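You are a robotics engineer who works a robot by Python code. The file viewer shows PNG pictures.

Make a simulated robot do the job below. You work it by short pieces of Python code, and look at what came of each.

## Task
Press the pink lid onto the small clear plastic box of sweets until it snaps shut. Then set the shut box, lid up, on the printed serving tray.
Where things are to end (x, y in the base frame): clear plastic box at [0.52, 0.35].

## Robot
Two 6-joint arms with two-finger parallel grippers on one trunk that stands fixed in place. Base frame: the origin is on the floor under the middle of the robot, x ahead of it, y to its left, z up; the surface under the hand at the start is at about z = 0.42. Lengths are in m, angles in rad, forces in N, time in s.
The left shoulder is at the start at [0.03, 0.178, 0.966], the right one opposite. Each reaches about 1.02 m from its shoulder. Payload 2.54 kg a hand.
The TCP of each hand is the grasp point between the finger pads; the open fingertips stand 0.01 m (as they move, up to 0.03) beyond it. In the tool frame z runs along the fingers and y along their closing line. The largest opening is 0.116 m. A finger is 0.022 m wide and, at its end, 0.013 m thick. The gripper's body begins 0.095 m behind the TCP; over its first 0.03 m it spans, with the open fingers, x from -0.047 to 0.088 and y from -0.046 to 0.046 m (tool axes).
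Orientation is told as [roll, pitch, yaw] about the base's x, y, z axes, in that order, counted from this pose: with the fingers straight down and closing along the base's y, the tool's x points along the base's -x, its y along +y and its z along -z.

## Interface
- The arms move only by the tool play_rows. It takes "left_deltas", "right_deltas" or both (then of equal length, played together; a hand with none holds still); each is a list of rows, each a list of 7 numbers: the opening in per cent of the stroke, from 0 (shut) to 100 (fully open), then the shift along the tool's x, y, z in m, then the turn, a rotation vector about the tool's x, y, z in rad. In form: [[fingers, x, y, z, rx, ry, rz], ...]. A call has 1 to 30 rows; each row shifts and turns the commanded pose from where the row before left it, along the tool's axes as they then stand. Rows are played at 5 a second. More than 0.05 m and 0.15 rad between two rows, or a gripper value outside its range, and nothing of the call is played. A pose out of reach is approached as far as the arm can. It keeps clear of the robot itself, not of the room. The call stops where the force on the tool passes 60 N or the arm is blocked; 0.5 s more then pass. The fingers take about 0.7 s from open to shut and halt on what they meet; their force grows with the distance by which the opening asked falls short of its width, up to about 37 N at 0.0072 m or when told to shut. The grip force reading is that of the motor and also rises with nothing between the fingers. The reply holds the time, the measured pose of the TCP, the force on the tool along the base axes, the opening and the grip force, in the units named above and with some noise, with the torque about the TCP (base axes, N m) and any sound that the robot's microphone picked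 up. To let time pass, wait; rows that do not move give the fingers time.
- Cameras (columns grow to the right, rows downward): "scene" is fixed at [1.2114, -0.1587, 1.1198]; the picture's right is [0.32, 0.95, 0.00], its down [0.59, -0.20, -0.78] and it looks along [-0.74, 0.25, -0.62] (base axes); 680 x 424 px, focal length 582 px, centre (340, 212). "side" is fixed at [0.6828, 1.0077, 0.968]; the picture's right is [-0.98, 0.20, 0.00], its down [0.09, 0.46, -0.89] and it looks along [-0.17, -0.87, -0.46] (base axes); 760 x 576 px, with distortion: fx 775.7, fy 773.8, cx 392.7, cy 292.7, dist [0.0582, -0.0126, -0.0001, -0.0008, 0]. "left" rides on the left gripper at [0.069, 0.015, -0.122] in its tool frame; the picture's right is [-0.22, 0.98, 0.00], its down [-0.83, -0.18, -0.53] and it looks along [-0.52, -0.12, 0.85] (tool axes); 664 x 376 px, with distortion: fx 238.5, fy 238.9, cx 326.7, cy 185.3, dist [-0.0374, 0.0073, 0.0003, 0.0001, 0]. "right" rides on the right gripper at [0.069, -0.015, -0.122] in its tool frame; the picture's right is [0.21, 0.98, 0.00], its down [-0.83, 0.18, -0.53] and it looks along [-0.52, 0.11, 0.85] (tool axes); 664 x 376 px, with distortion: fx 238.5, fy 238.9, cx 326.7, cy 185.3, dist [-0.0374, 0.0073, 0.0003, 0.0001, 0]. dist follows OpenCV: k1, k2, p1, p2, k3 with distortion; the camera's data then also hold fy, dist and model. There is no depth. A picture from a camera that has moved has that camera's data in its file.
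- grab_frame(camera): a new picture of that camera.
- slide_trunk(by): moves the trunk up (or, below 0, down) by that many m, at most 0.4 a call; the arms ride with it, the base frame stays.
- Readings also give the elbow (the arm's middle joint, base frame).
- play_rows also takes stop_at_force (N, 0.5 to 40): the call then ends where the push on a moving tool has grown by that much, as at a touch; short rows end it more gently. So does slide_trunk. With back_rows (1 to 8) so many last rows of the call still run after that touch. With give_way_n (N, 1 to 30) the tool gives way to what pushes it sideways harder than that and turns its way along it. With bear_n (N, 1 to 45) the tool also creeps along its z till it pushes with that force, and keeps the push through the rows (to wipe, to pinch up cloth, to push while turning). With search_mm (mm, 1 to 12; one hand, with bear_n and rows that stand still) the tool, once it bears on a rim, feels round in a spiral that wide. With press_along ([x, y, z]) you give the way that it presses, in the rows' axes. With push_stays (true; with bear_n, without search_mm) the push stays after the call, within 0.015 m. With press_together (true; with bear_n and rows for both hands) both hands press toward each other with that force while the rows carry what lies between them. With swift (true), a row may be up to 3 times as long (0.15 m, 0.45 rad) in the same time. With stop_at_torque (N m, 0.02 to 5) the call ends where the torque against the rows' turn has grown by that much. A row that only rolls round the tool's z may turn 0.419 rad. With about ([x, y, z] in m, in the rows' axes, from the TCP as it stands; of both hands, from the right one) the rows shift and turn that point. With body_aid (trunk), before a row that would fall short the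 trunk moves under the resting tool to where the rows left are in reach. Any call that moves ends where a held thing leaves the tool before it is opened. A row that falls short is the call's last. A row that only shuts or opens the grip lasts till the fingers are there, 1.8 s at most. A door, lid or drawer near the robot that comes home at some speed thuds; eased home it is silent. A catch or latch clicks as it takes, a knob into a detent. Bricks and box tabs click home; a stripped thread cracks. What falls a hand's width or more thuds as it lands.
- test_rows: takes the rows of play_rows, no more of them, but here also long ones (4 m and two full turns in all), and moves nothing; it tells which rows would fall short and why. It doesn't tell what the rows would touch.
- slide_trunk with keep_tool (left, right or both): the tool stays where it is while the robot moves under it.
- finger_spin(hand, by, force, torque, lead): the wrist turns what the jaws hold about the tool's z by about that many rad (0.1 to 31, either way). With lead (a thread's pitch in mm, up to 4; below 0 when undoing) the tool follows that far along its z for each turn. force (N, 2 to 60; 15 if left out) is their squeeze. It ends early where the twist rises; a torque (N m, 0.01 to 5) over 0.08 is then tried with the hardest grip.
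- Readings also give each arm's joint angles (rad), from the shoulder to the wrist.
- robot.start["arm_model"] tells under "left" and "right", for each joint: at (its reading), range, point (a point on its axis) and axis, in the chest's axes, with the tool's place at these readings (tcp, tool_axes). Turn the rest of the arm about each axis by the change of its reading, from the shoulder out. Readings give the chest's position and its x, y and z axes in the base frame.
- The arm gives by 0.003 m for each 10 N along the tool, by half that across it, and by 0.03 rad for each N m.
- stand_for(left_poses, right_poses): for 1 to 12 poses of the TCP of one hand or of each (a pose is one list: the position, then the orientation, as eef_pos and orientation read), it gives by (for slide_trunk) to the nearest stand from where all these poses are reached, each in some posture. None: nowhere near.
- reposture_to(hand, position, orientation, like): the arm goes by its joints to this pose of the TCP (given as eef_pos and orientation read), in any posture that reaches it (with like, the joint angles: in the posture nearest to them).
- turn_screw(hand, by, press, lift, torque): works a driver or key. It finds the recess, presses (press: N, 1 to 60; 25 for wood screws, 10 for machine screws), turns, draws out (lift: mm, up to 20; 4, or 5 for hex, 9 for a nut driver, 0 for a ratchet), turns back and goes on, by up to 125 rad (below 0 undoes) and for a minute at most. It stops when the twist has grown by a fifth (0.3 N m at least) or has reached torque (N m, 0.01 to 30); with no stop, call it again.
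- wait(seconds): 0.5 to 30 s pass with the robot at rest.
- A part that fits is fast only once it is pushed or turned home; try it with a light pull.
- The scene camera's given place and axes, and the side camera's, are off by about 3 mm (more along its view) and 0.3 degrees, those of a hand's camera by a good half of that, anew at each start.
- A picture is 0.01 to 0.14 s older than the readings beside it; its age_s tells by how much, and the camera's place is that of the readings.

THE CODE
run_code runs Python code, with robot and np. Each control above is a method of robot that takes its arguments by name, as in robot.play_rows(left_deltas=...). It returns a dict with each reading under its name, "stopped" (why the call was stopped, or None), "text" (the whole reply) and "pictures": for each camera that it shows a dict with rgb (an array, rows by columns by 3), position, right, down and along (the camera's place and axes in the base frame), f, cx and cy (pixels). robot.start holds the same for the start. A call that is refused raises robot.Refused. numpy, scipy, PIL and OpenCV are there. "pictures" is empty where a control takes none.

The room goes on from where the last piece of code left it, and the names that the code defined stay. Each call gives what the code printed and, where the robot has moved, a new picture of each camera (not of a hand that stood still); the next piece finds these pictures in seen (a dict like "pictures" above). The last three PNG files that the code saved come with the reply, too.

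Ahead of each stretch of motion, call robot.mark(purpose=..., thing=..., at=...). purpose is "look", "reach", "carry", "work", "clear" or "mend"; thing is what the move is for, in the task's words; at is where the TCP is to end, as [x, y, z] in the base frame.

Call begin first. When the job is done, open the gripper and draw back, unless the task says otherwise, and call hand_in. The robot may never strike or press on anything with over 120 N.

Request:
begin()

```text
The code runs in /workdir/runs/start0.
time: 0.0
left_eef_pos: [0.4989, 0.2828, 0.741]
left_orientation: [0.0, 0.001, 0.001]
left_contact_force: [0.3, 0.7, 0.5]
left_moment: [0.01, -0.01, -0.01]
left_width: 0.1158
left_gripper_force: 0.1
left_joint angles: [0.222, 0.588, 0.0, 2.553, 0.0, 1.569, -0.222]
left_elbow: [0.222, 0.2228, 1.2605]
right_eef_pos: [0.5582, -0.1109, 0.7325]
right_orientation: [0.0, 0.001, 0.0]
right_contact_force: [0.4, -0.4, 0.7]
right_moment: [-0.03, -0.01, 0.02]
right_width: 0.1161
right_gripper_force: 0.2
right_joint angles: [-0.127, 0.702, 0.0, 2.477, 0.0, 1.569, 0.127]
right_elbow: [0.2562, -0.1484, 1.2393]
trunk travel left (down, up): [-0.014, 0.526]
chest position: [0.0039, 0.001, 0.965]
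chest axes: [[1.0, -0.0002, -0.0031], [0.0002, 1.0, -0.0005], [0.0031, 0.0005, 1.0]]
at 0 s; pictures: scene, right, left, side
```

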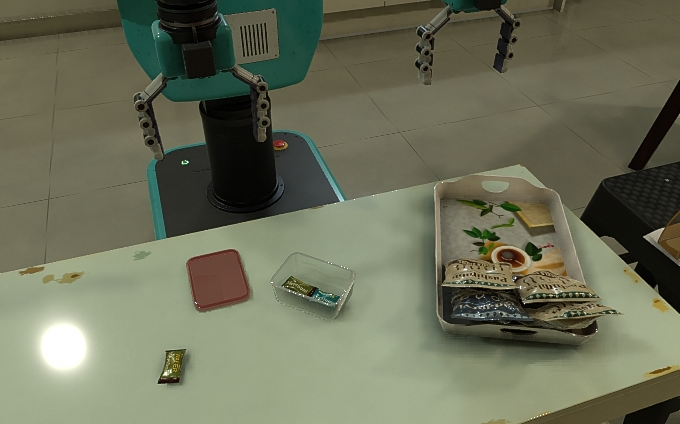

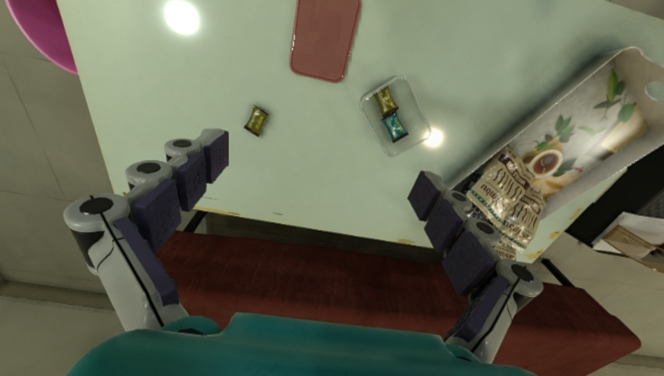

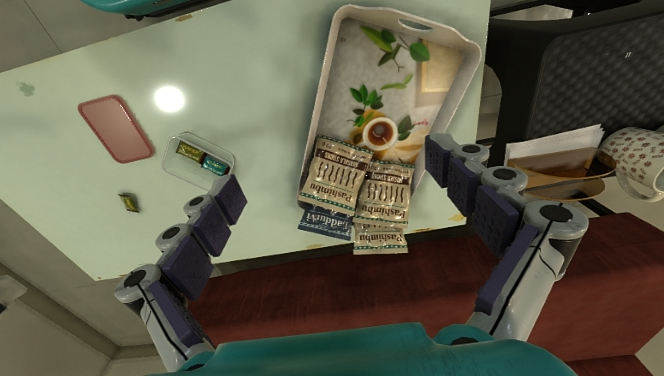

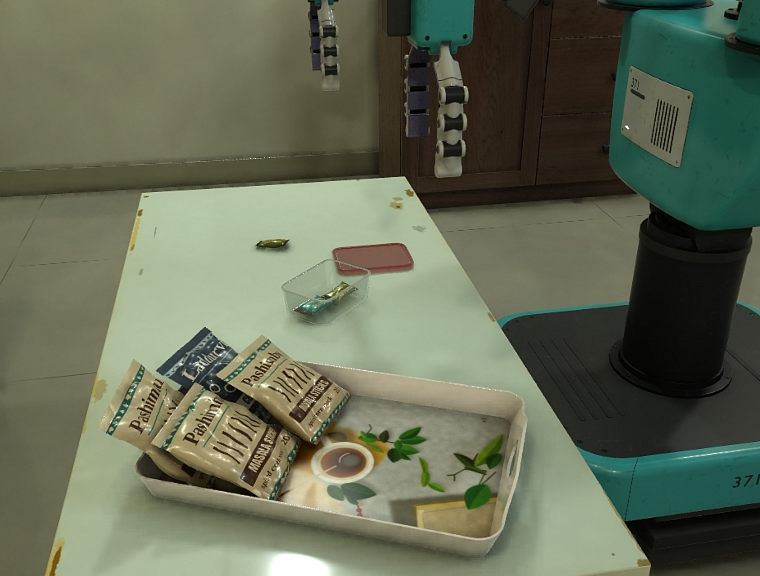

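```python
from PIL import Image
import cv2
S=robot.start
print(S.keys())
P=S['pictures']
for k,v in P.items():
    print(k,{a:b for a,b in v.items() if a!='rgb'})
def crop(p,box,s,name):
    im=Image.fromarray(p['rgb']).crop(box)
    im=im.resize((im.width*s,im.height*s),Image.BICUBIC); im.save(name)
crop(P['scene'],(170,230,370,340),6,'a.png')
crop(P['side'],(260,225,430,335),7,'b.png')
crop(P['right'],(270,0,450,170),6,'c.png')
print(S['arm_model'])
```

```text
dict_keys(['stopped', 'text', 'time', 'left_eef_pos', 'left_orientation', 'left_contact_force', 'left_moment', 'left_width', 'left_gripper_force', 'left_joint angles', 'left_elbow', 'right_eef_pos', 'right_orientation', 'right_contact_force', 'right_moment', 'right_width', 'right_gripper_force', 'right_joint angles', 'right_elbow', 'trunk travel left (down, up)', 'chest position', 'chest axes', 'pictures', 'arm_model'])
scene {'position': array([ 1.2114, -0.1587,  1.1198]), 'right': array([0.3193, 0.9476, 0.    ]), 'down': array([ 0.5874, -0.1979, -0.7847]), 'along': array([-0.7437,  0.2506, -0.6198]), 'f': 582.5, 'cx': 340.0, 'cy': 212.0, 'age_s': 0.071}
right {'position': array([ 0.4895, -0.1255,  0.8523]), 'right': array([-2.146e-01,  9.767e-01,  8.000e-04]), 'down': array([0.8261, 0.1811, 0.5336]), 'along': array([ 0.5211,  0.1151, -0.8458]), 'f': 238.5, 'cx': 326.7, 'cy': 185.3, 'fy': 238.9, 'dist': array([-0.0374,  0.0073,  0.0003,  0.0001,  0.    ]), 'model': 'radial', 'age_s': 0.066}
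left {'position': array([0.4289, 0.298 , 0.863 ]), 'right': array([ 0.2155,  0.9765, -0.001 ]), 'down': array([ 0.8264, -0.1818,  0.5329]), 'along': array([ 0.5202, -0.1157, -0.8462]), 'f': 238.5, 'cx': 326.7, 'cy': 185.3, 'fy': 238.9, 'dist': array([-0.0374,  0.0073,  0.0003,  0.0001,  0.    ]), 'model': 'radial', 'age_s': 0.072}
side {'position': array([0.6828, 1.0077, 0.968 ]), 'right': array([-0.9805,  0.1966,  0.    ]), 'down': array([ 0.0913,  0.4552, -0.8857]), 'along': array([-0.1741, -0.8684, -0.4643]), 'f': 775.7, 'cx': 392.7, 'cy': 292.7, 'fy': 773.8, 'dist': array([ 0.0582, -0.0126, -0.0001, -0.0008,  0.    ]), 'model': 'radial', 'age_s': 0.091}
{'left': {'at': [0.22113, 0.58765, 0.0, 2.55359, 0.00035, 1.5687, -0.22131], 'range': [[-2.25147, 2.25147], [-0.90757, 1.46608], [0.0, 0.0], [0.48869, 2.9147], [-2.86234, 2.86234], [-2.00713, 2.00713], [-3.00197, 3.00197]], 'point': [[0.0275, 0.1777, -0.1623], [0.027, 0.1776, 0.0015], [0.0841, 0.1905, 0.09], [0.2173, 0.2204, 0.2964], [0.3948, 0.2603, 0.0254], [0.4924, 0.2822, 0.0257], [0.4927, 0.2822, -0.0393]], 'axis': [[-0.0031, -0.0005, 1.0], [0.0, 0.0, 0.0], [0.0, 0.0, 0.0], [0.0, 0.0, 0.0], [-0.9757, -0.2193, -0.0032], [-0.2193, 0.9757, -0.0006], [-0.0053, -0.0006, 1.0]], 'slides': [False, False, False, False, False, False, False], 'tcp': [0.4937, 0.2824, -0.2193], 'tool_axes': [[-1.0, 0.0002, -0.0053], [0.0002, 1.0, 0.0006], [0.0053, 0.0006, -1.0]]}, 'right': {'at': [-0.12689, 0.70145, 0.0, 2.47715, -0.00035, 1.56853, 0.12706], 'range': [[-2.25147, 2.25147], [-0.90757, 1.46608], [0.0, 0.0], [0.48869, 2.9147], [-2.86234, 2.86234], [-2.00713, 2.00713], [-3.00197, 3.00197]], 'point': [[0.0275, -0.1786, -0.1624], [0.027, -0.1786, 0.0013], [0.0946, -0.17, 0.0826], [0.2525, -0.1499, 0.2721], [0.453, -0.1243, 0.0158],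 [0.5522, -0.1117, 0.0161], [0.5525, -0.1116, -0.0489]], 'axis': [[0.0031, 0.0005, -1.0], [0.0, 0.0, 0.0], [0.0, 0.0, 0.0], [0.0, 0.0, 0.0], [0.992, 0.1265, 0.0032], [-0.1265, 0.992, -0.0001], [0.0054, 0.0005, -1.0]], 'slides': [False, False, False, False, False, False, False], 'tcp': [0.5535, -0.1115, -0.2289], 'tool_axes': [[-1.0, 0.0002, -0.0054], [0.0002, 1.0, 0.0005], [0.0054, 0.0005, -1.0]]}}
at 0 s; pictures: a.png, b.png, c.png
```

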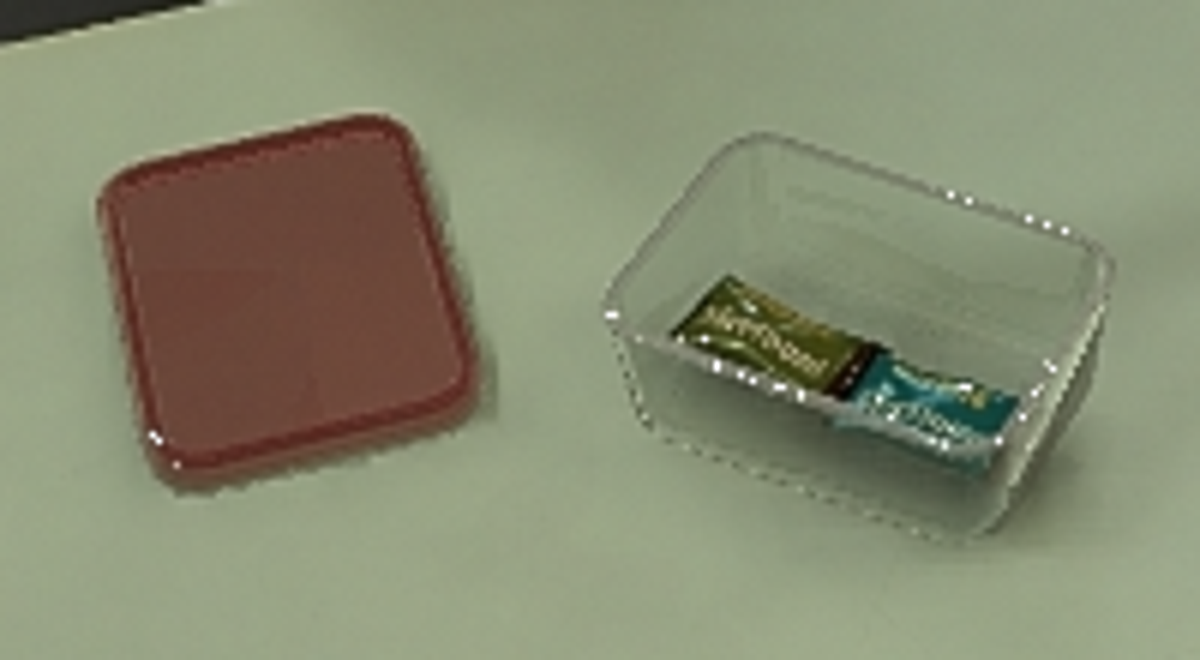

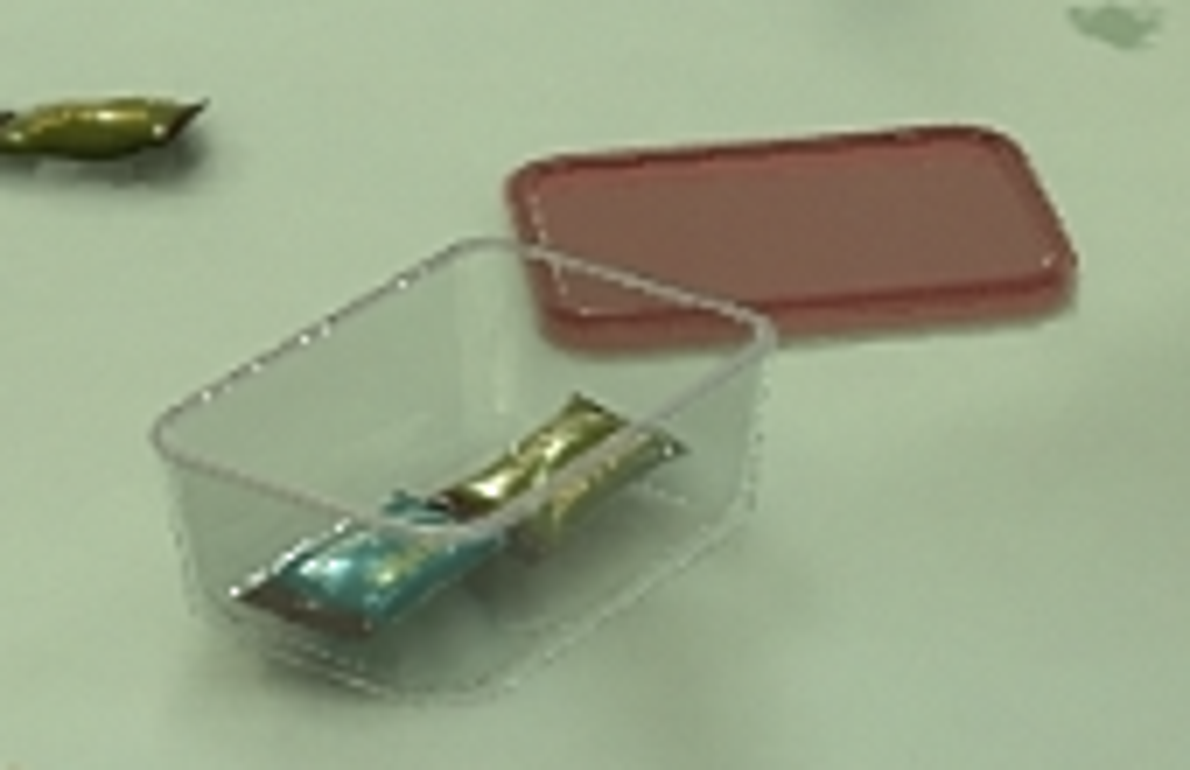

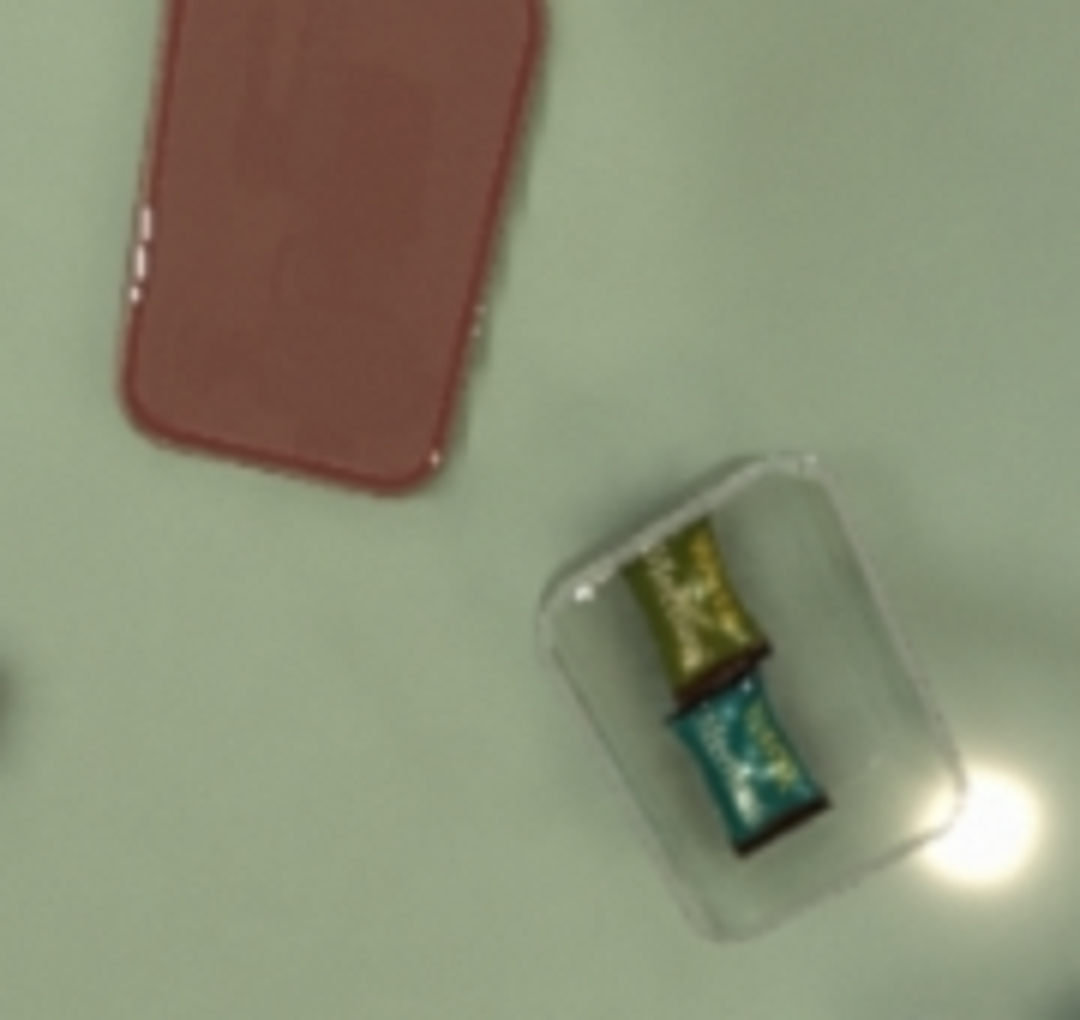

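```python
from scipy.optimize import least_squares
from scipy.spatial.transform import Rotation as Rot
def proj(c,X):
    X=np.atleast_2d(X)-c['position']
    z=X@c['along']; x=X@c['right']/z; y=X@c['down']/z
    if 'dist' in c:
        k1,k2,p1,p2,k3=c['dist']; r2=x*x+y*y; g=1+k1*r2+k2*r2**2+k3*r2**3
        x,y=x*g+2*p1*x*y+p2*(r2+2*x*x), y*g+p1*(r2+2*y*y)+2*p2*x*y
    return np.stack([c['cx']+c['f']*x,c['cy']+c.get('fy',c['f'])*y],1)
def ray(c,uv):
    uv=np.atleast_2d(np.array(uv,float))
    K=np.array([[c['f'],0,c['cx']],[0,c.get('fy',c['f']),c['cy']],[0,0,1]])
    n=cv2.undistortPoints(uv[:,None,:],K,np.array(c.get('dist',np.zeros(5)),float))[:,0]
    d=n[:,:1]*c['right']+n[:,1:]*c['down']+c['along']
    return d/np.linalg.norm(d,axis=1,keepdims=True)
def onz(c,uv,z):
    d=ray(c,uv); return c['position']+d*((z-c['position'][2])/d[:,2:])
def tri(obs):
    A=np.zeros((3,3));b=np.zeros(3)
    for c,uv in obs:
        d=ray(c,uv)[0];M=np.eye(3)-np.outer(d,d);A+=M;b+=M@c['position']
    X=np.linalg.solve(A,b)
    return X,[np.round(proj(c,X)[0]-uv,1) for c,uv in obs]
def avg(cam,n=6):
    ps=[robot.grab_frame(camera=cam)['pictures'][cam] for _ in range(n)]
    p=dict(ps[0]); p['rgb']=np.clip(np.mean([q['rgb'].astype(float) for q in ps],0)+.5,0,255).astype(np.uint8)
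    for k in ['position','right','down','along']: p[k]=np.mean([q[k] for q in ps],0)
    return p
A0={k:avg(k) for k in ['scene','side','left','right']}
crop(A0['left'],(65,85,250,200),7,'a.png')
crop(A0['left'],(285,0,500,260),4,'b.png')
crop(A0['scene'],(420,165,630,355),5,'c.png')
```

```text
at 0 s; pictures: a.png, b.png, c.png
```

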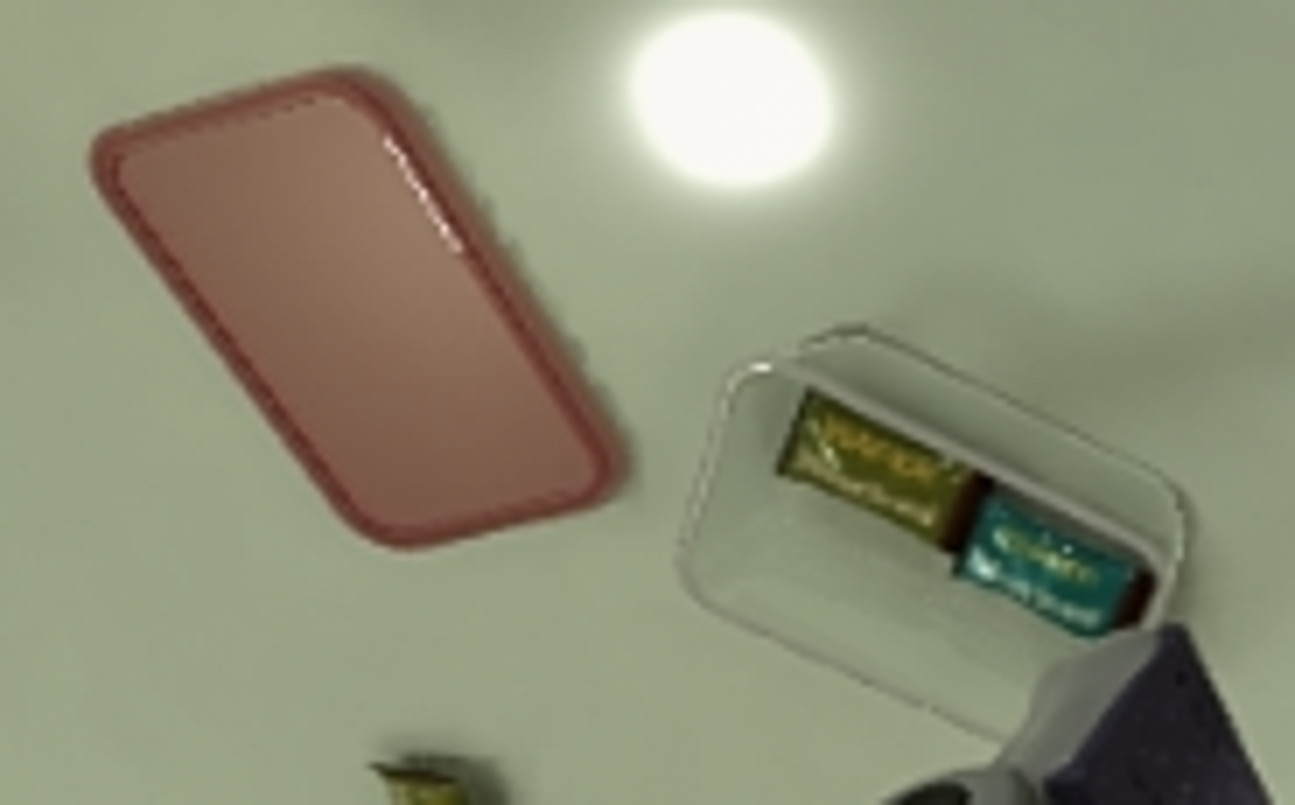

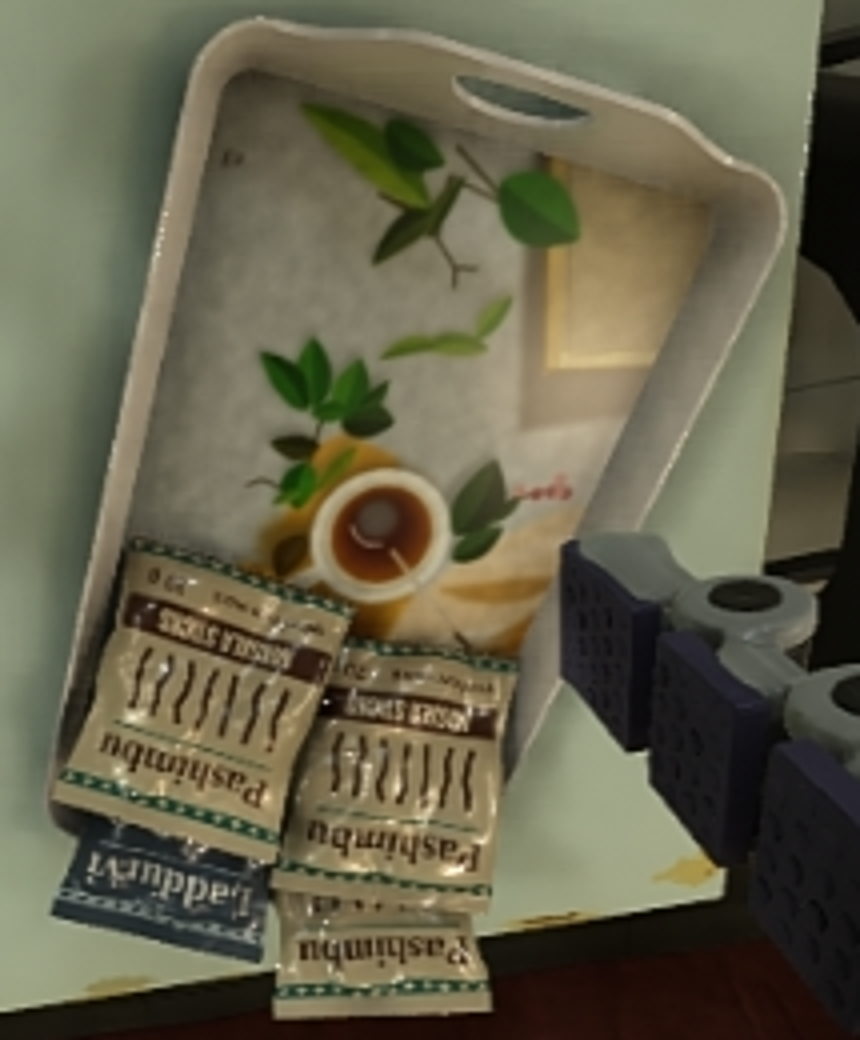

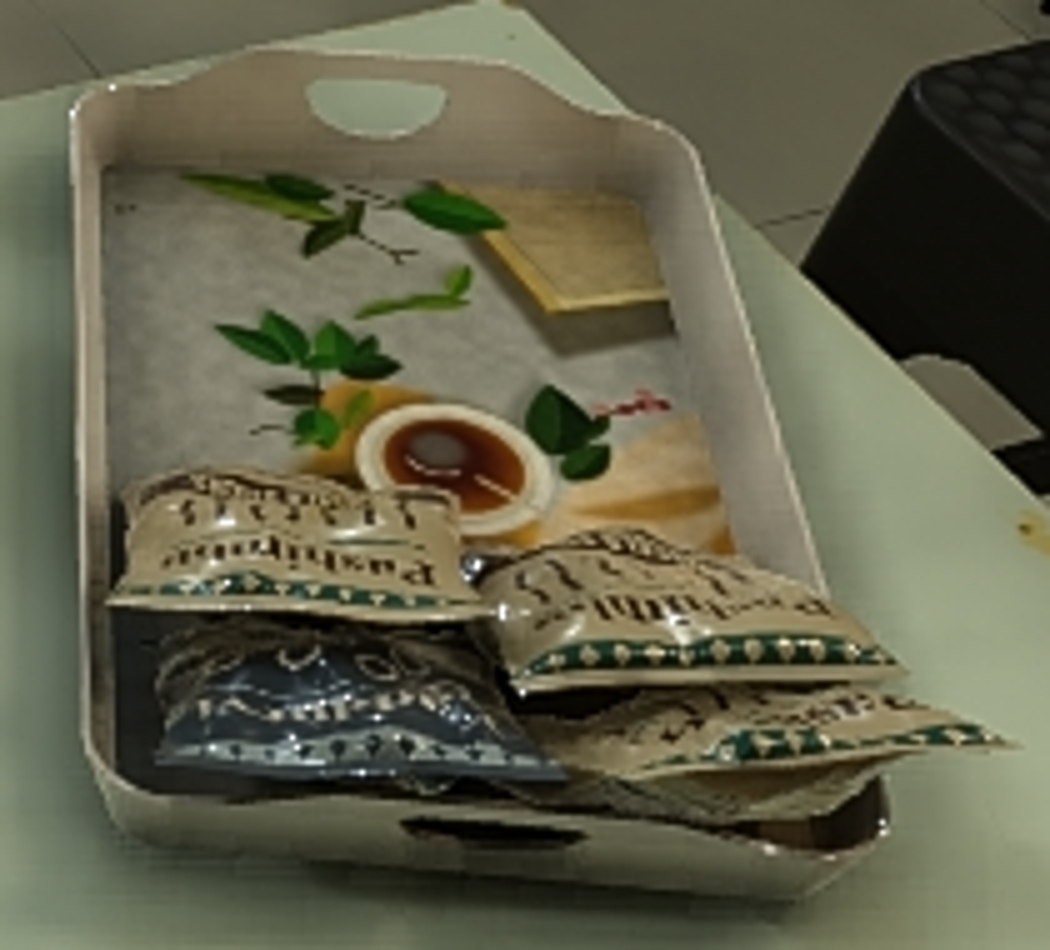

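```python
def U(pts,x0,y0,s): return np.array(pts,float)/s+[x0-0.5,y0-0.5]
def sdf(P2,cx,cy,th,a,b,r):
    d=P2[:,:2]-[cx,cy]; c,s=np.cos(th),np.sin(th)
    q=np.abs(np.stack([d@[c,s],d@[-s,c]],1))-[a-r,b-r]
    return np.linalg.norm(np.maximum(q,0),axis=1)+np.minimum(q.max(1),0)-r
def rr(cx,cy,th,a,b,r,z,n=8,m=10):
    pts=[]
    cs=[(a-r,b-r),(-(a-r),b-r),(-(a-r),-(b-r)),(a-r,-(b-r))]
    for i,(x,y) in enumerate(cs):
        arc=[(x+r*np.cos(t),y+r*np.sin(t)) for t in np.linspace(i*np.pi/2,(i+1)*np.pi/2,n)]
        pts+=arc
        x2,y2=cs[(i+1)%4]; t=(i+1)*np.pi/2; e=np.array([x2+r*np.cos(t),y2+r*np.sin(t)])
        pts+=[tuple(np.array(arc[-1])*(1-k)+e*k) for k in np.linspace(0,1,m+2)[1:-1]]
    p=np.array(pts); c,s=np.cos(th),np.sin(th)
    return np.c_[cx+p@[c,-s],cy+p@[s,c],np.full(len(p),z)]
rim={'scene':U([(612,300),(660,235),(700,180),(740,140),(770,133),(850,160),(950,195),(1050,226),(1100,250),(1108,275),(1048,368),(995,443),(960,447),(900,425),(828,397),(720,366),(650,340),(612,317)],170,230,6),
'side':U([(160,430),(207,397),(305,340),(403,284),(460,248),(490,241),(560,256),(660,288),(750,318),(772,335),(750,360),(660,420),(560,490),(500,527),(460,535),(400,525),(300,497),(200,468),(163,450)],260,225,7),
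'right':U([(545,620),(560,585),(640,535),(740,470),(790,458),(825,480),(880,600),(940,725),(963,790),(945,830),(850,885),(760,933),(720,938),(690,910),(620,780),(560,665)],270,0,6),
'left':U([(762,367),(730,385),(705,465),(683,550),(695,595),(780,645),(900,700),(990,738),(830,390),(950,455),(1080,520),(1150,555)],65,85,7)}
def fit(obs,C,x0):
    f=lambda p:np.concatenate([sdf(onz(C[k],v,p[6]),*p[:6]) for k,v in obs.items()])
    r=least_squares(f,x0,x_scale=0.01); 
    print(np.round(r.x,4),np.degrees(r.x[2]),'rms',np.std(r.fun))
    for k,v in obs.items():
        q=least_squares(lambda p:sdf(onz(C[k],v,r.x[6]),*p,r.x[5]),r.x[:5],x_scale=0.01)
        print('  ',k,np.round(q.x,4),np.std(q.fun).round(5))
    return r.x
box=fit(rim,A0,[0.56,0.02,0.8,0.055,0.04,0.012,0.47])
lidp={'scene':U([(103,205),(125,175),(240,143),(350,116),(395,122),(415,160),(445,270),(473,370),(455,402),(320,440),(200,472),(160,455),(130,340)],170,230,6),
'side':U([(510,190),(535,162),(700,145),(900,128),(975,127),(1015,150),(1070,245),(1055,278),(900,297),(620,322),(560,318),(535,270)],260,225,7),
'right':U([(168,20),(145,200),(122,380),(145,432),(260,466),(390,494),(435,470),(480,290),(530,100),(545,30)],270,0,6),
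'left':U([(92,160),(115,133),(220,105),(330,80),(370,100),(470,250),(605,460),(595,497),(500,528),(410,548),(360,530),(230,360),(105,195)],65,85,7)}
lid=fit(lidp,A0,[0.5,-0.12,0,0.058,0.04,0.012,0.43])
# table / tray floor features
print('cup',tri([(A0['scene'],U([(455,466)],420,165,5)[0]),(A0['left'],U([(381,535)],285,0,4)[0]),(A0['side'],(342,463))]))
print('twig',tri([(A0['scene'],U([(398,255)],420,165,5)[0]),(A0['left'],U([(456,268)],285,0,4)[0]),(A0['side'],(453,475))]))
print('book',tri([(A0['scene'],U([(548,313)],420,165,5)[0]),(A0['left'],U([(547,370)],285,0,4)[0]),(A0['side'],(416,505))]))
print('sweet',onz(A0['scene'],(172,366),0.425))
im=cv2.resize(A0['left']['rgb'][0:260,285:500],None,fx=4,fy=4,interpolation=cv2.INTER_CUBIC)
for x in np.arange(0.38,0.72,0.02):
  for y in np.arange(0.23,0.5,0.02):
    u=(proj(A0['left'],[x,y,0.425])[0]+.5-[285,0])*4
    cv2.circle(im,tuple(int(t) for t in u),6 if abs(x-.52)<1e-3 and abs(y-.35)<1e-3 else 2,(0,0,255),-1)
Image.fromarray(im).save('a.png')
print('floor corners',onz(A0['left'],U([(235,70),(715,205),(130,540),(520,660)],285,0,4),0.425))
```

```text
[0.5772 0.0119 0.799  0.0583 0.0406 0.0102 0.4685] 45.77792527450534 rms 0.002418204544905227
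   scene [0.5729 0.0114 0.8056 0.0573 0.041 ] 0.00064
   side [0.5796 0.0141 0.8084 0.0578 0.0415] 0.00095
   right [0.5773 0.0097 0.7911 0.0589 0.0395] 0.00086
   left [0.6393 0.0719 0.7873 0.1426 0.0407] 0.00068
[ 0.4877 -0.1303  0.0092  0.0618  0.0442  0.014   0.4316] 0.5261460766420208 rms 0.0016108100513475493
   scene [ 0.4851 -0.1309  0.0057  0.0622  0.0435] 0.00072
   side [ 0.4897 -0.1298  0.0105  0.0613  0.0461] 0.00047
   right [ 0.4873 -0.131  -0.0052  0.0625  0.0439] 0.00029
   left [ 0.4884 -0.1293  0.0084  0.0611  0.0437] 0.00043
cup (array([0.60410588, 0.36197022, 0.4275333 ]), [array([2. , 2.4]), array([-0.2,  0. ]), array([ 3.7, -3.3])])
twig (array([0.49471669, 0.40405985, 0.42812338]), [array([1.7, 2. ]), array([-0.4, -0.2]), array([ 3. , -3.3])])
book (array([0.5427019 , 0.43964566, 0.42850922]), [array([2.3, 1.8]), array([-0.7, -0.6]), array([ 2.7, -3.5])])
sweet [[ 0.6398636  -0.22170773  0.425     ]]
floor corners [[0.40840182 0.32783151 0.425     ]
 [0.49351595 0.5108532  0.425     ]
 [0.58195113 0.24471099 0.425     ]
 [0.68760096 0.4262665  0.425     ]]
at 0 s; pictures: a.png
```

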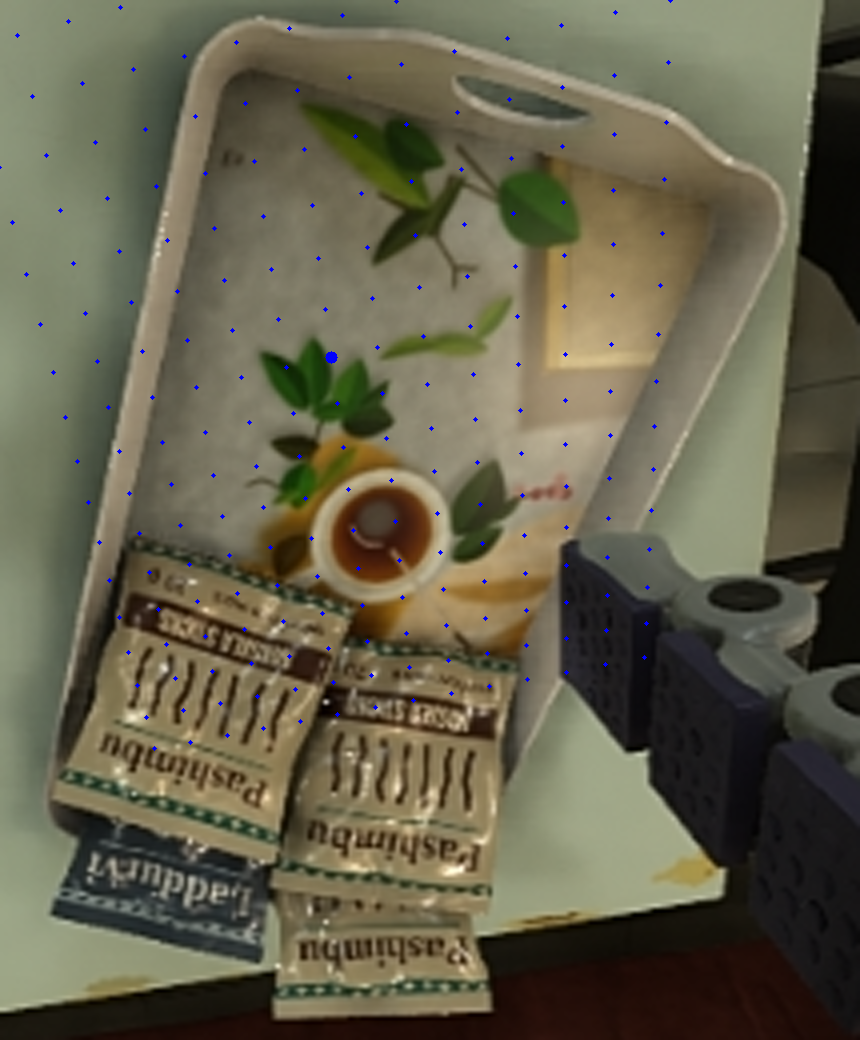

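```python
R0=np.diag([-1.,1,-1])
def Rof(o): return Rot.from_euler('xyz',o).as_matrix()@R0
last=S
def show(r,h):
    print('t',r['time'],'stopped',r['stopped']); 
    for k in ['eef_pos','orientation','contact_force','moment','width','gripper_force']: print(' ',k,r[h+'_'+k])
    for l in r['text'].split('\n'):
        if not l.startswith(('left_','right_','time','trunk','chest')): print('  >',l)
def rows_from(p0,Rm,poses):
    rows=[];p=np.array(p0,float)
    for q,Rq,g in poses:
        rows.append([float(g)]+list(map(float,Rm.T@(q-p)))+list(map(float,Rot.from_matrix(Rm.T@Rq).as_rotvec())))
        p,Rm=q,Rq
    return rows
def ease(t): return t*t*(3-2*t)
def bez(C,t):
    C=[np.array(c,float) for c in C]
    while len(C)>1: C=[a*(1-t)+b*t for a,b in zip(C[:-1],C[1:])]
    return C[0]
def path(h,ctrl,ori,g0,g1,n,rot=(0,1),grip=(0,1),start=None):
    p0,o0=start if start else (np.array(last[h+'_eef_pos']),last[h+'_orientation'])
    Ra=Rof(o0);Rb=Rof(ori);w=Rot.from_matrix(Ra.T@Rb).as_rotvec()
    poses=[]
    for i in range(1,n+1):
        t=i/n; s=ease(t)
        sr=ease(np.clip((t-rot[0])/(rot[1]-rot[0]),0,1)); sg=np.clip((t-grip[0])/(grip[1]-grip[0]),0,1)
        poses.append((bez([p0]+list(ctrl),s),Ra@Rot.from_rotvec(w*sr).as_matrix(),g0+(g1-g0)*sg))
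    return rows_from(p0,Ra,poses)
def play(h,rows,**kw):
    global last
    last=robot.play_rows(**{h+'_deltas':rows},**kw); show(last,h); return last
print(robot.stand_for(right_poses=[[0.4875,-0.1305,0.44,0,0,0],[0.577,0.011,0.48,0,0,0.8]],left_poses=[[0.577,0.011,0.45,0,0,0.8],[0.52,0.35,0.455,0,0,-0.44]])['text'])
tgt=[0.4875,-0.1305,0.49]
rows=path('right',[[0.4875,-0.1305,0.60],tgt],[0,0,0.004],88,88,12)
print(robot.test_rows(right_deltas=rows)['text'])
robot.mark(purpose='reach',thing='pink lid',at=[0.4875,-0.1305,0.443])
play('right',rows)
A1={k:avg(k) for k in ['scene','side','left','right']}
crop(A1['scene'],(150,180,370,340),6,'a.png')
crop(A1['side'],(300,150,450,300),7,'b.png')
crop(A1['right'],(130,0,580,330),3,'c.png')
```

```text
by: None
right hand would fall short: row 7, 8, 9, 10, 11 (row 7: joint 3 at its end (1 is at the shoulder); short by 0.016 m and 0.0 rad; no clear posture reaches the last pose from here; it does with the tool turned by [0.0, 0.262, 0.0] rad about the base axes; with body_aid the robot looks for a place from which the rows are in reach)
t 2.6 stopped None
  eef_pos [0.5035, -0.1272, 0.5905]
  orientation [-0.002, 0.002, 0.0]
  contact_force [-0.9, -0.7, 0.3]
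  moment [-0.04, 0.0, 0.0]
  width 0.1019
  gripper_force 0.0
  > right hand out of reach, approached as far as the arm can: row 7 (row 7: joint 3 at its end (1 is at the shoulder); short by 0.015 m and 0.0 rad)
  > right joints allow a turn about the tool's z of: [2.793, -2.967]
at 3 s; pictures: scene, right, side, a.png, b.png, c.png
```

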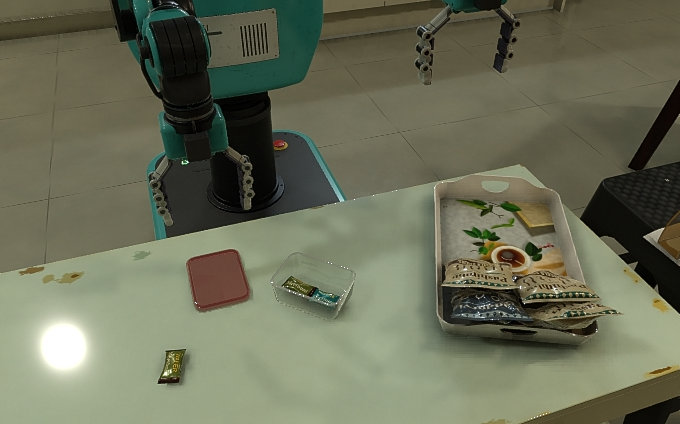

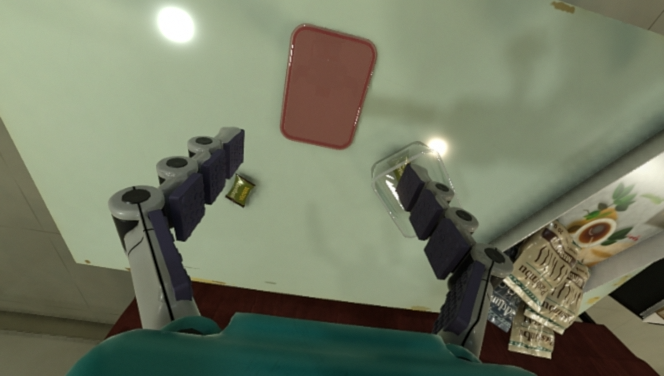

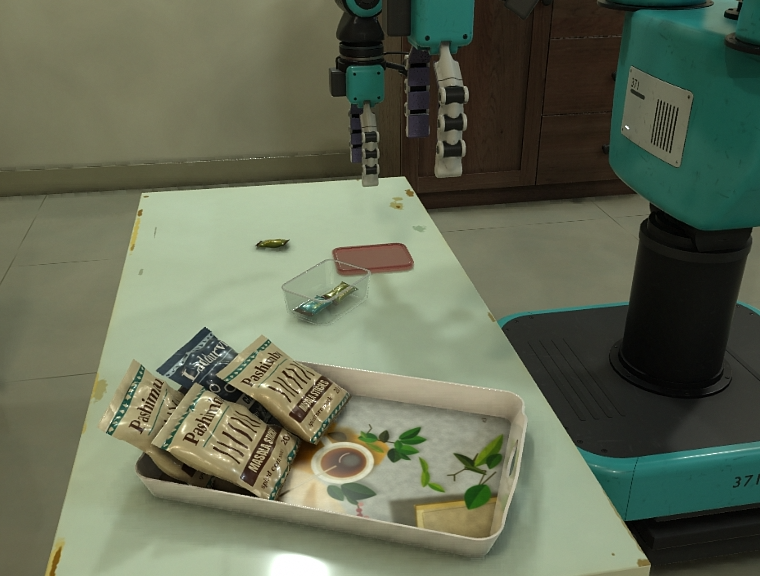

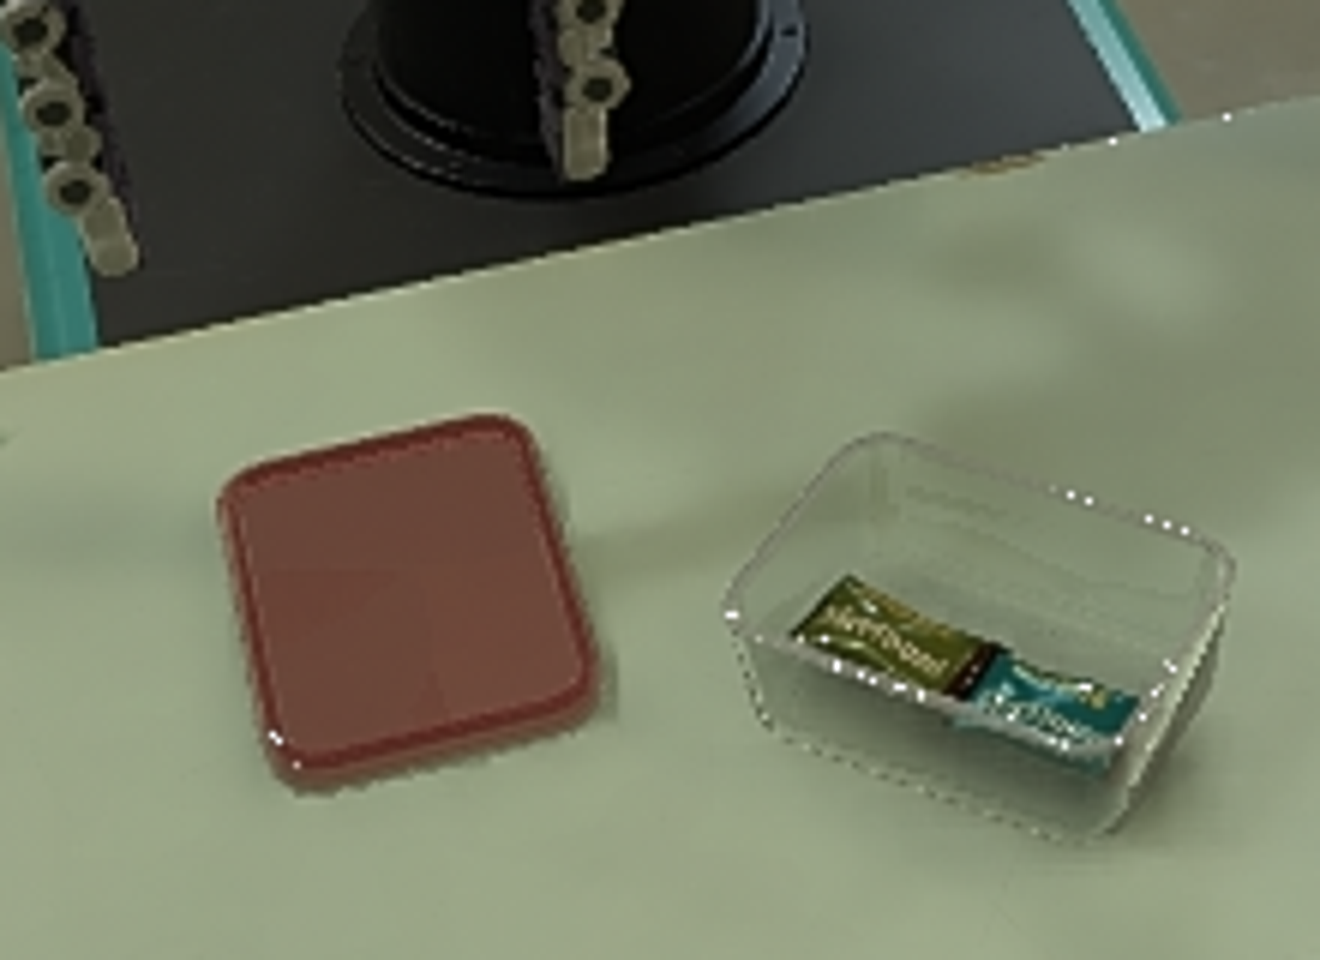

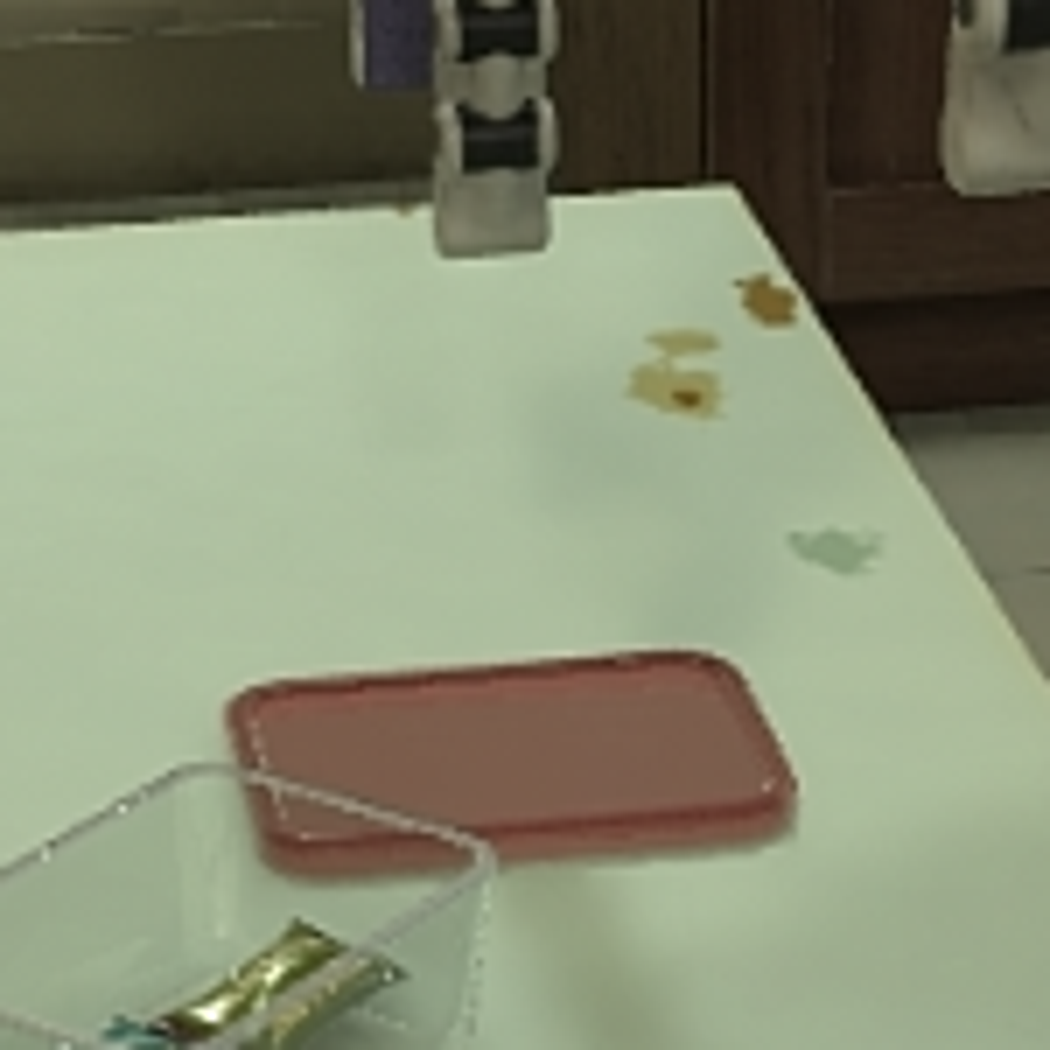

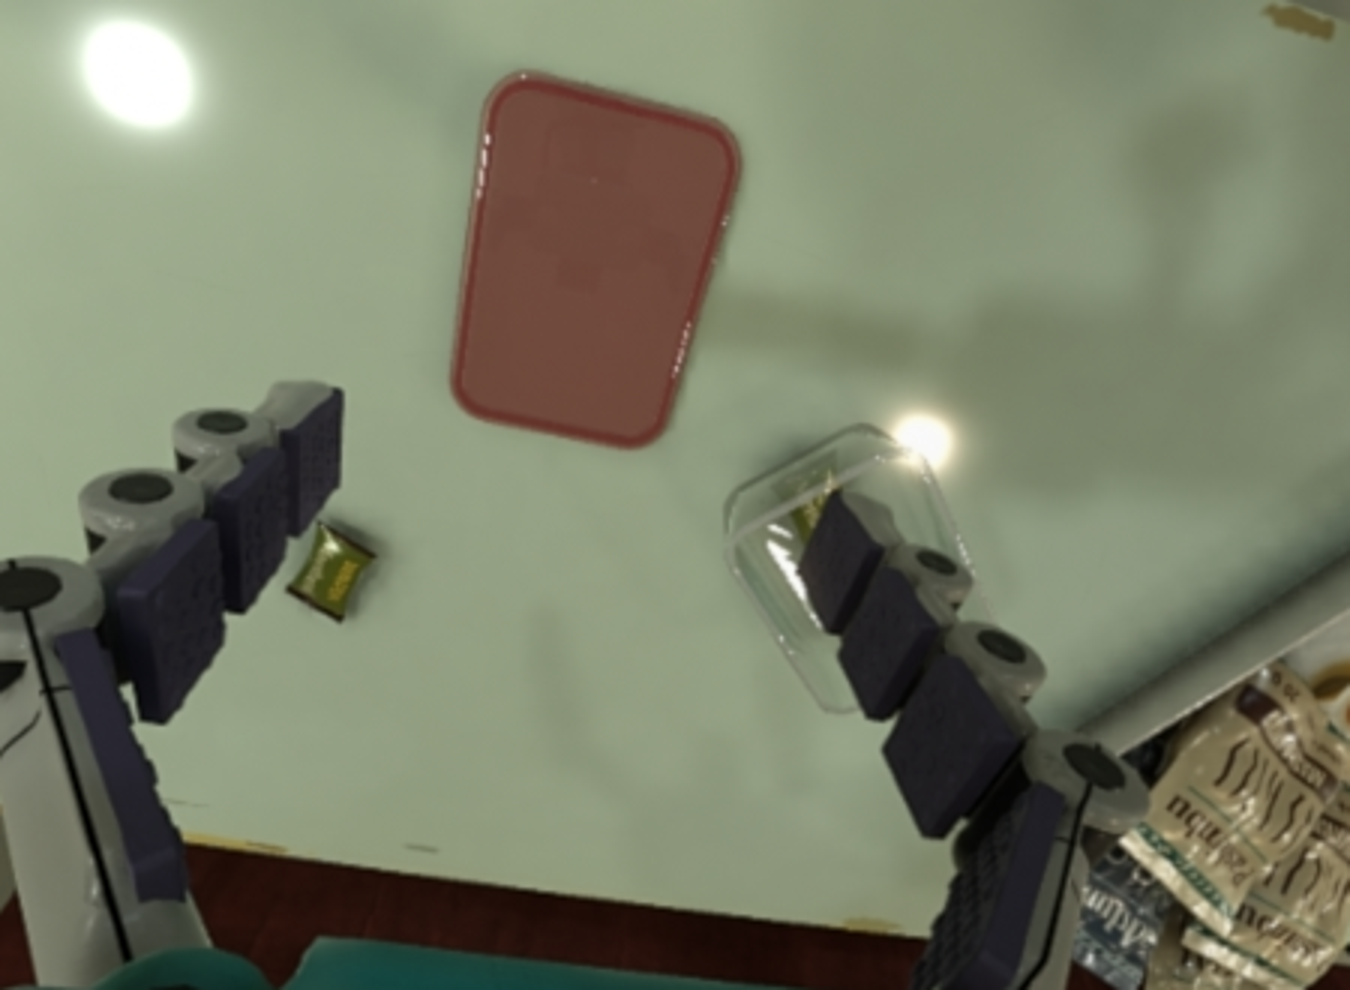

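```python
print(last['text'])
for nm,h,p in [('R lid tilt','right',[0.492,-0.1305,0.445,0,0.26,0]),('R box tilt','right',[0.58,0.014,0.485,0,0.26,0.8]),('R box tilt2','right',[0.574,0.008,0.485,0,0.26,0.8-np.pi]),
  ('L lid','left',[0.4875,-0.1305,0.445,0,0,0]),('L lid low','left',[0.4875,-0.1305,0.44,0,0,0]),('L lid low2','left',[0.4875,-0.1305,0.435,0,0,0]),('L lid low3','left',[0.4875,-0.1305,0.43,0,0,0]),('L box','left',[0.577,0.011,0.46,0,0,0.8]),('L box low','left',[0.577,0.011,0.45,0,0,0.8]),
  ('L tray','left',[0.52,0.35,0.47,0,0,-0.44]),('L tray2','left',[0.525,0.357,0.465,0,0,-0.44])]:
    print(nm,robot.stand_for(**{h+'_poses':[p]})['text'])
# lid outline by colour
def lidmask(c):
    a=c['rgb'].astype(float); return (a[...,0]-a[...,1])/(a[...,0]+a[...,1]+20)
def outline(c,seed,thr=0.08,s=4):
    m=cv2.resize(lidmask(c),None,fx=s,fy=s,interpolation=cv2.INTER_CUBIC)>thr
    cs,_=cv2.findContours(m.astype(np.uint8),cv2.RETR_EXTERNAL,cv2.CHAIN_APPROX_NONE)
    u=(proj(c,seed)[0]+.5)*s
    for k in cs:
        if cv2.pointPolygonTest(k,(float(u[0]),float(u[1])),False)>0: return (k[::3,0]+.5)/s-.5
C={'r0':A0['right'],'r1':A1['right'],'l0':A0['left']}
obs={k:outline(c,[0.5,-0.13,0.43]) for k,c in C.items()}
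obs={k:v[v[:,1]>2] for k,v in obs.items()}
for z in [0.426,0.429,0.432]:
  for k in C:
    f=lambda p:np.minimum(sdf(onz(C[k],obs[k],z),*p),sdf(onz(C[k],obs[k],z-0.007),*p))
    r=least_squares(f,lid[:6],x_scale=.01,loss='soft_l1',f_scale=0.0005);print(z,k,r.x.round(4),np.std(r.fun).round(5))
# fingertip in tool frame
def tip(c,r,h,uv,side):
    Rm=Rof(r[h+'_orientation']);p=np.array(r[h+'_eef_pos'])
    o=Rm.T@(c['position']-p);d=Rm.T@ray(c,uv)[0]
    return (o+d*(side*r[h+'_width']/2-o[1])/d[1]).round(4),(o+d*(0.011-o[0])/d[0]).round(4)
print(tip(A1['right'],last,'right',U([(343,390)],130,0,3),-1),tip(A1['right'],last,'right',U([(833,490)],130,0,3),1))
print(tip(A0['right'],S,'right',(229,131),-1),tip(A0['right'],S,'right',(421,170),1))
```

```text
time: 2.6
left_eef_pos: [0.4987, 0.2829, 0.7411]
left_orientation: [-0.001, 0.001, 0.001]
left_contact_force: [-0.2, 0.5, -0.1]
left_moment: [0.01, 0.04, 0.01]
left_width: 0.1158
left_gripper_force: 0.1
left_joint angles: [0.222, 0.588, 0.0, 2.553, 0.0, 1.569, -0.222]
left_elbow: [0.222, 0.2228, 1.2605]
right_eef_pos: [0.5035, -0.1272, 0.5905]
right_orientation: [-0.002, 0.002, 0.0]
right_contact_force: [-0.9, -0.7, 0.3]
right_moment: [-0.04, 0.0, 0.0]
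right_width: 0.1019
right_gripper_force: 0.0
right_joint angles: [-0.11, 1.005, 0.0, 2.913, 0.0, 1.569, 0.11]
right_elbow: [0.3279, -0.1473, 1.159]
right hand out of reach, approached as far as the arm can: row 7 (row 7: joint 3 at its end (1 is at the shoulder); short by 0.015 m and 0.0 rad)
right joints allow a turn about the tool's z of: [2.793, -2.967]
trunk travel left (down, up): [-0.014, 0.526]
chest position: [0.0039, 0.001, 0.965]
chest axes: [[1.0, 0.0, -0.0031], [0.0, 1.0, -0.0005], [0.0031, 0.0005, 1.0]]
R lid tilt by: None
R box tilt by: None
R box tilt2 by: 0.0
L lid by: None
L lid low by: None
L lid low2 by: None
L lid low3 by: None
L box by: 0.0
L box low by: None
L tray by: None
L tray2 by: 0.0
0.426 r0 [ 0.489  -0.131  -0.      0.0619  0.045   0.0157] 0.00059
0.426 r1 [ 0.4891 -0.1303 -0.0079  0.0626  0.0453  0.0158] 0.00044
0.426 l0 [ 0.4893 -0.1345 -0.0017  0.0627  0.0458  0.0169] 0.00025
0.429 r0 [ 0.489  -0.1309 -0.      0.0614  0.0447  0.0156] 0.00059
0.429 r1 [ 0.4885 -0.1304 -0.0079  0.0619  0.0449  0.0156] 0.00043
0.429 l0 [ 0.4889 -0.1316 -0.0017  0.0622  0.0455  0.0168] 0.00025
0.432 r0 [ 0.489  -0.1309  0.      0.061   0.0443  0.0155] 0.00058
0.432 r1 [ 0.4879 -0.1305 -0.008   0.0613  0.0444  0.0155] 0.00043
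0.432 l0 [ 0.4885 -0.1286 -0.0017  0.0618  0.0451  0.0166] 0.00025
(array([ 0.0138, -0.051 ,  0.0164]), array([ 0.011 , -0.0528,  0.023 ])) (array([0.0151, 0.051 , 0.0126]), array([0.011 , 0.0557, 0.0225]))
(array([ 0.0133, -0.058 ,  0.0078]), array([ 0.011 , -0.0599,  0.0131])) (array([0.0122, 0.058 , 0.0102]), array([0.011 , 0.0596, 0.0129]))
at 3 s; pictures: scene, side
```

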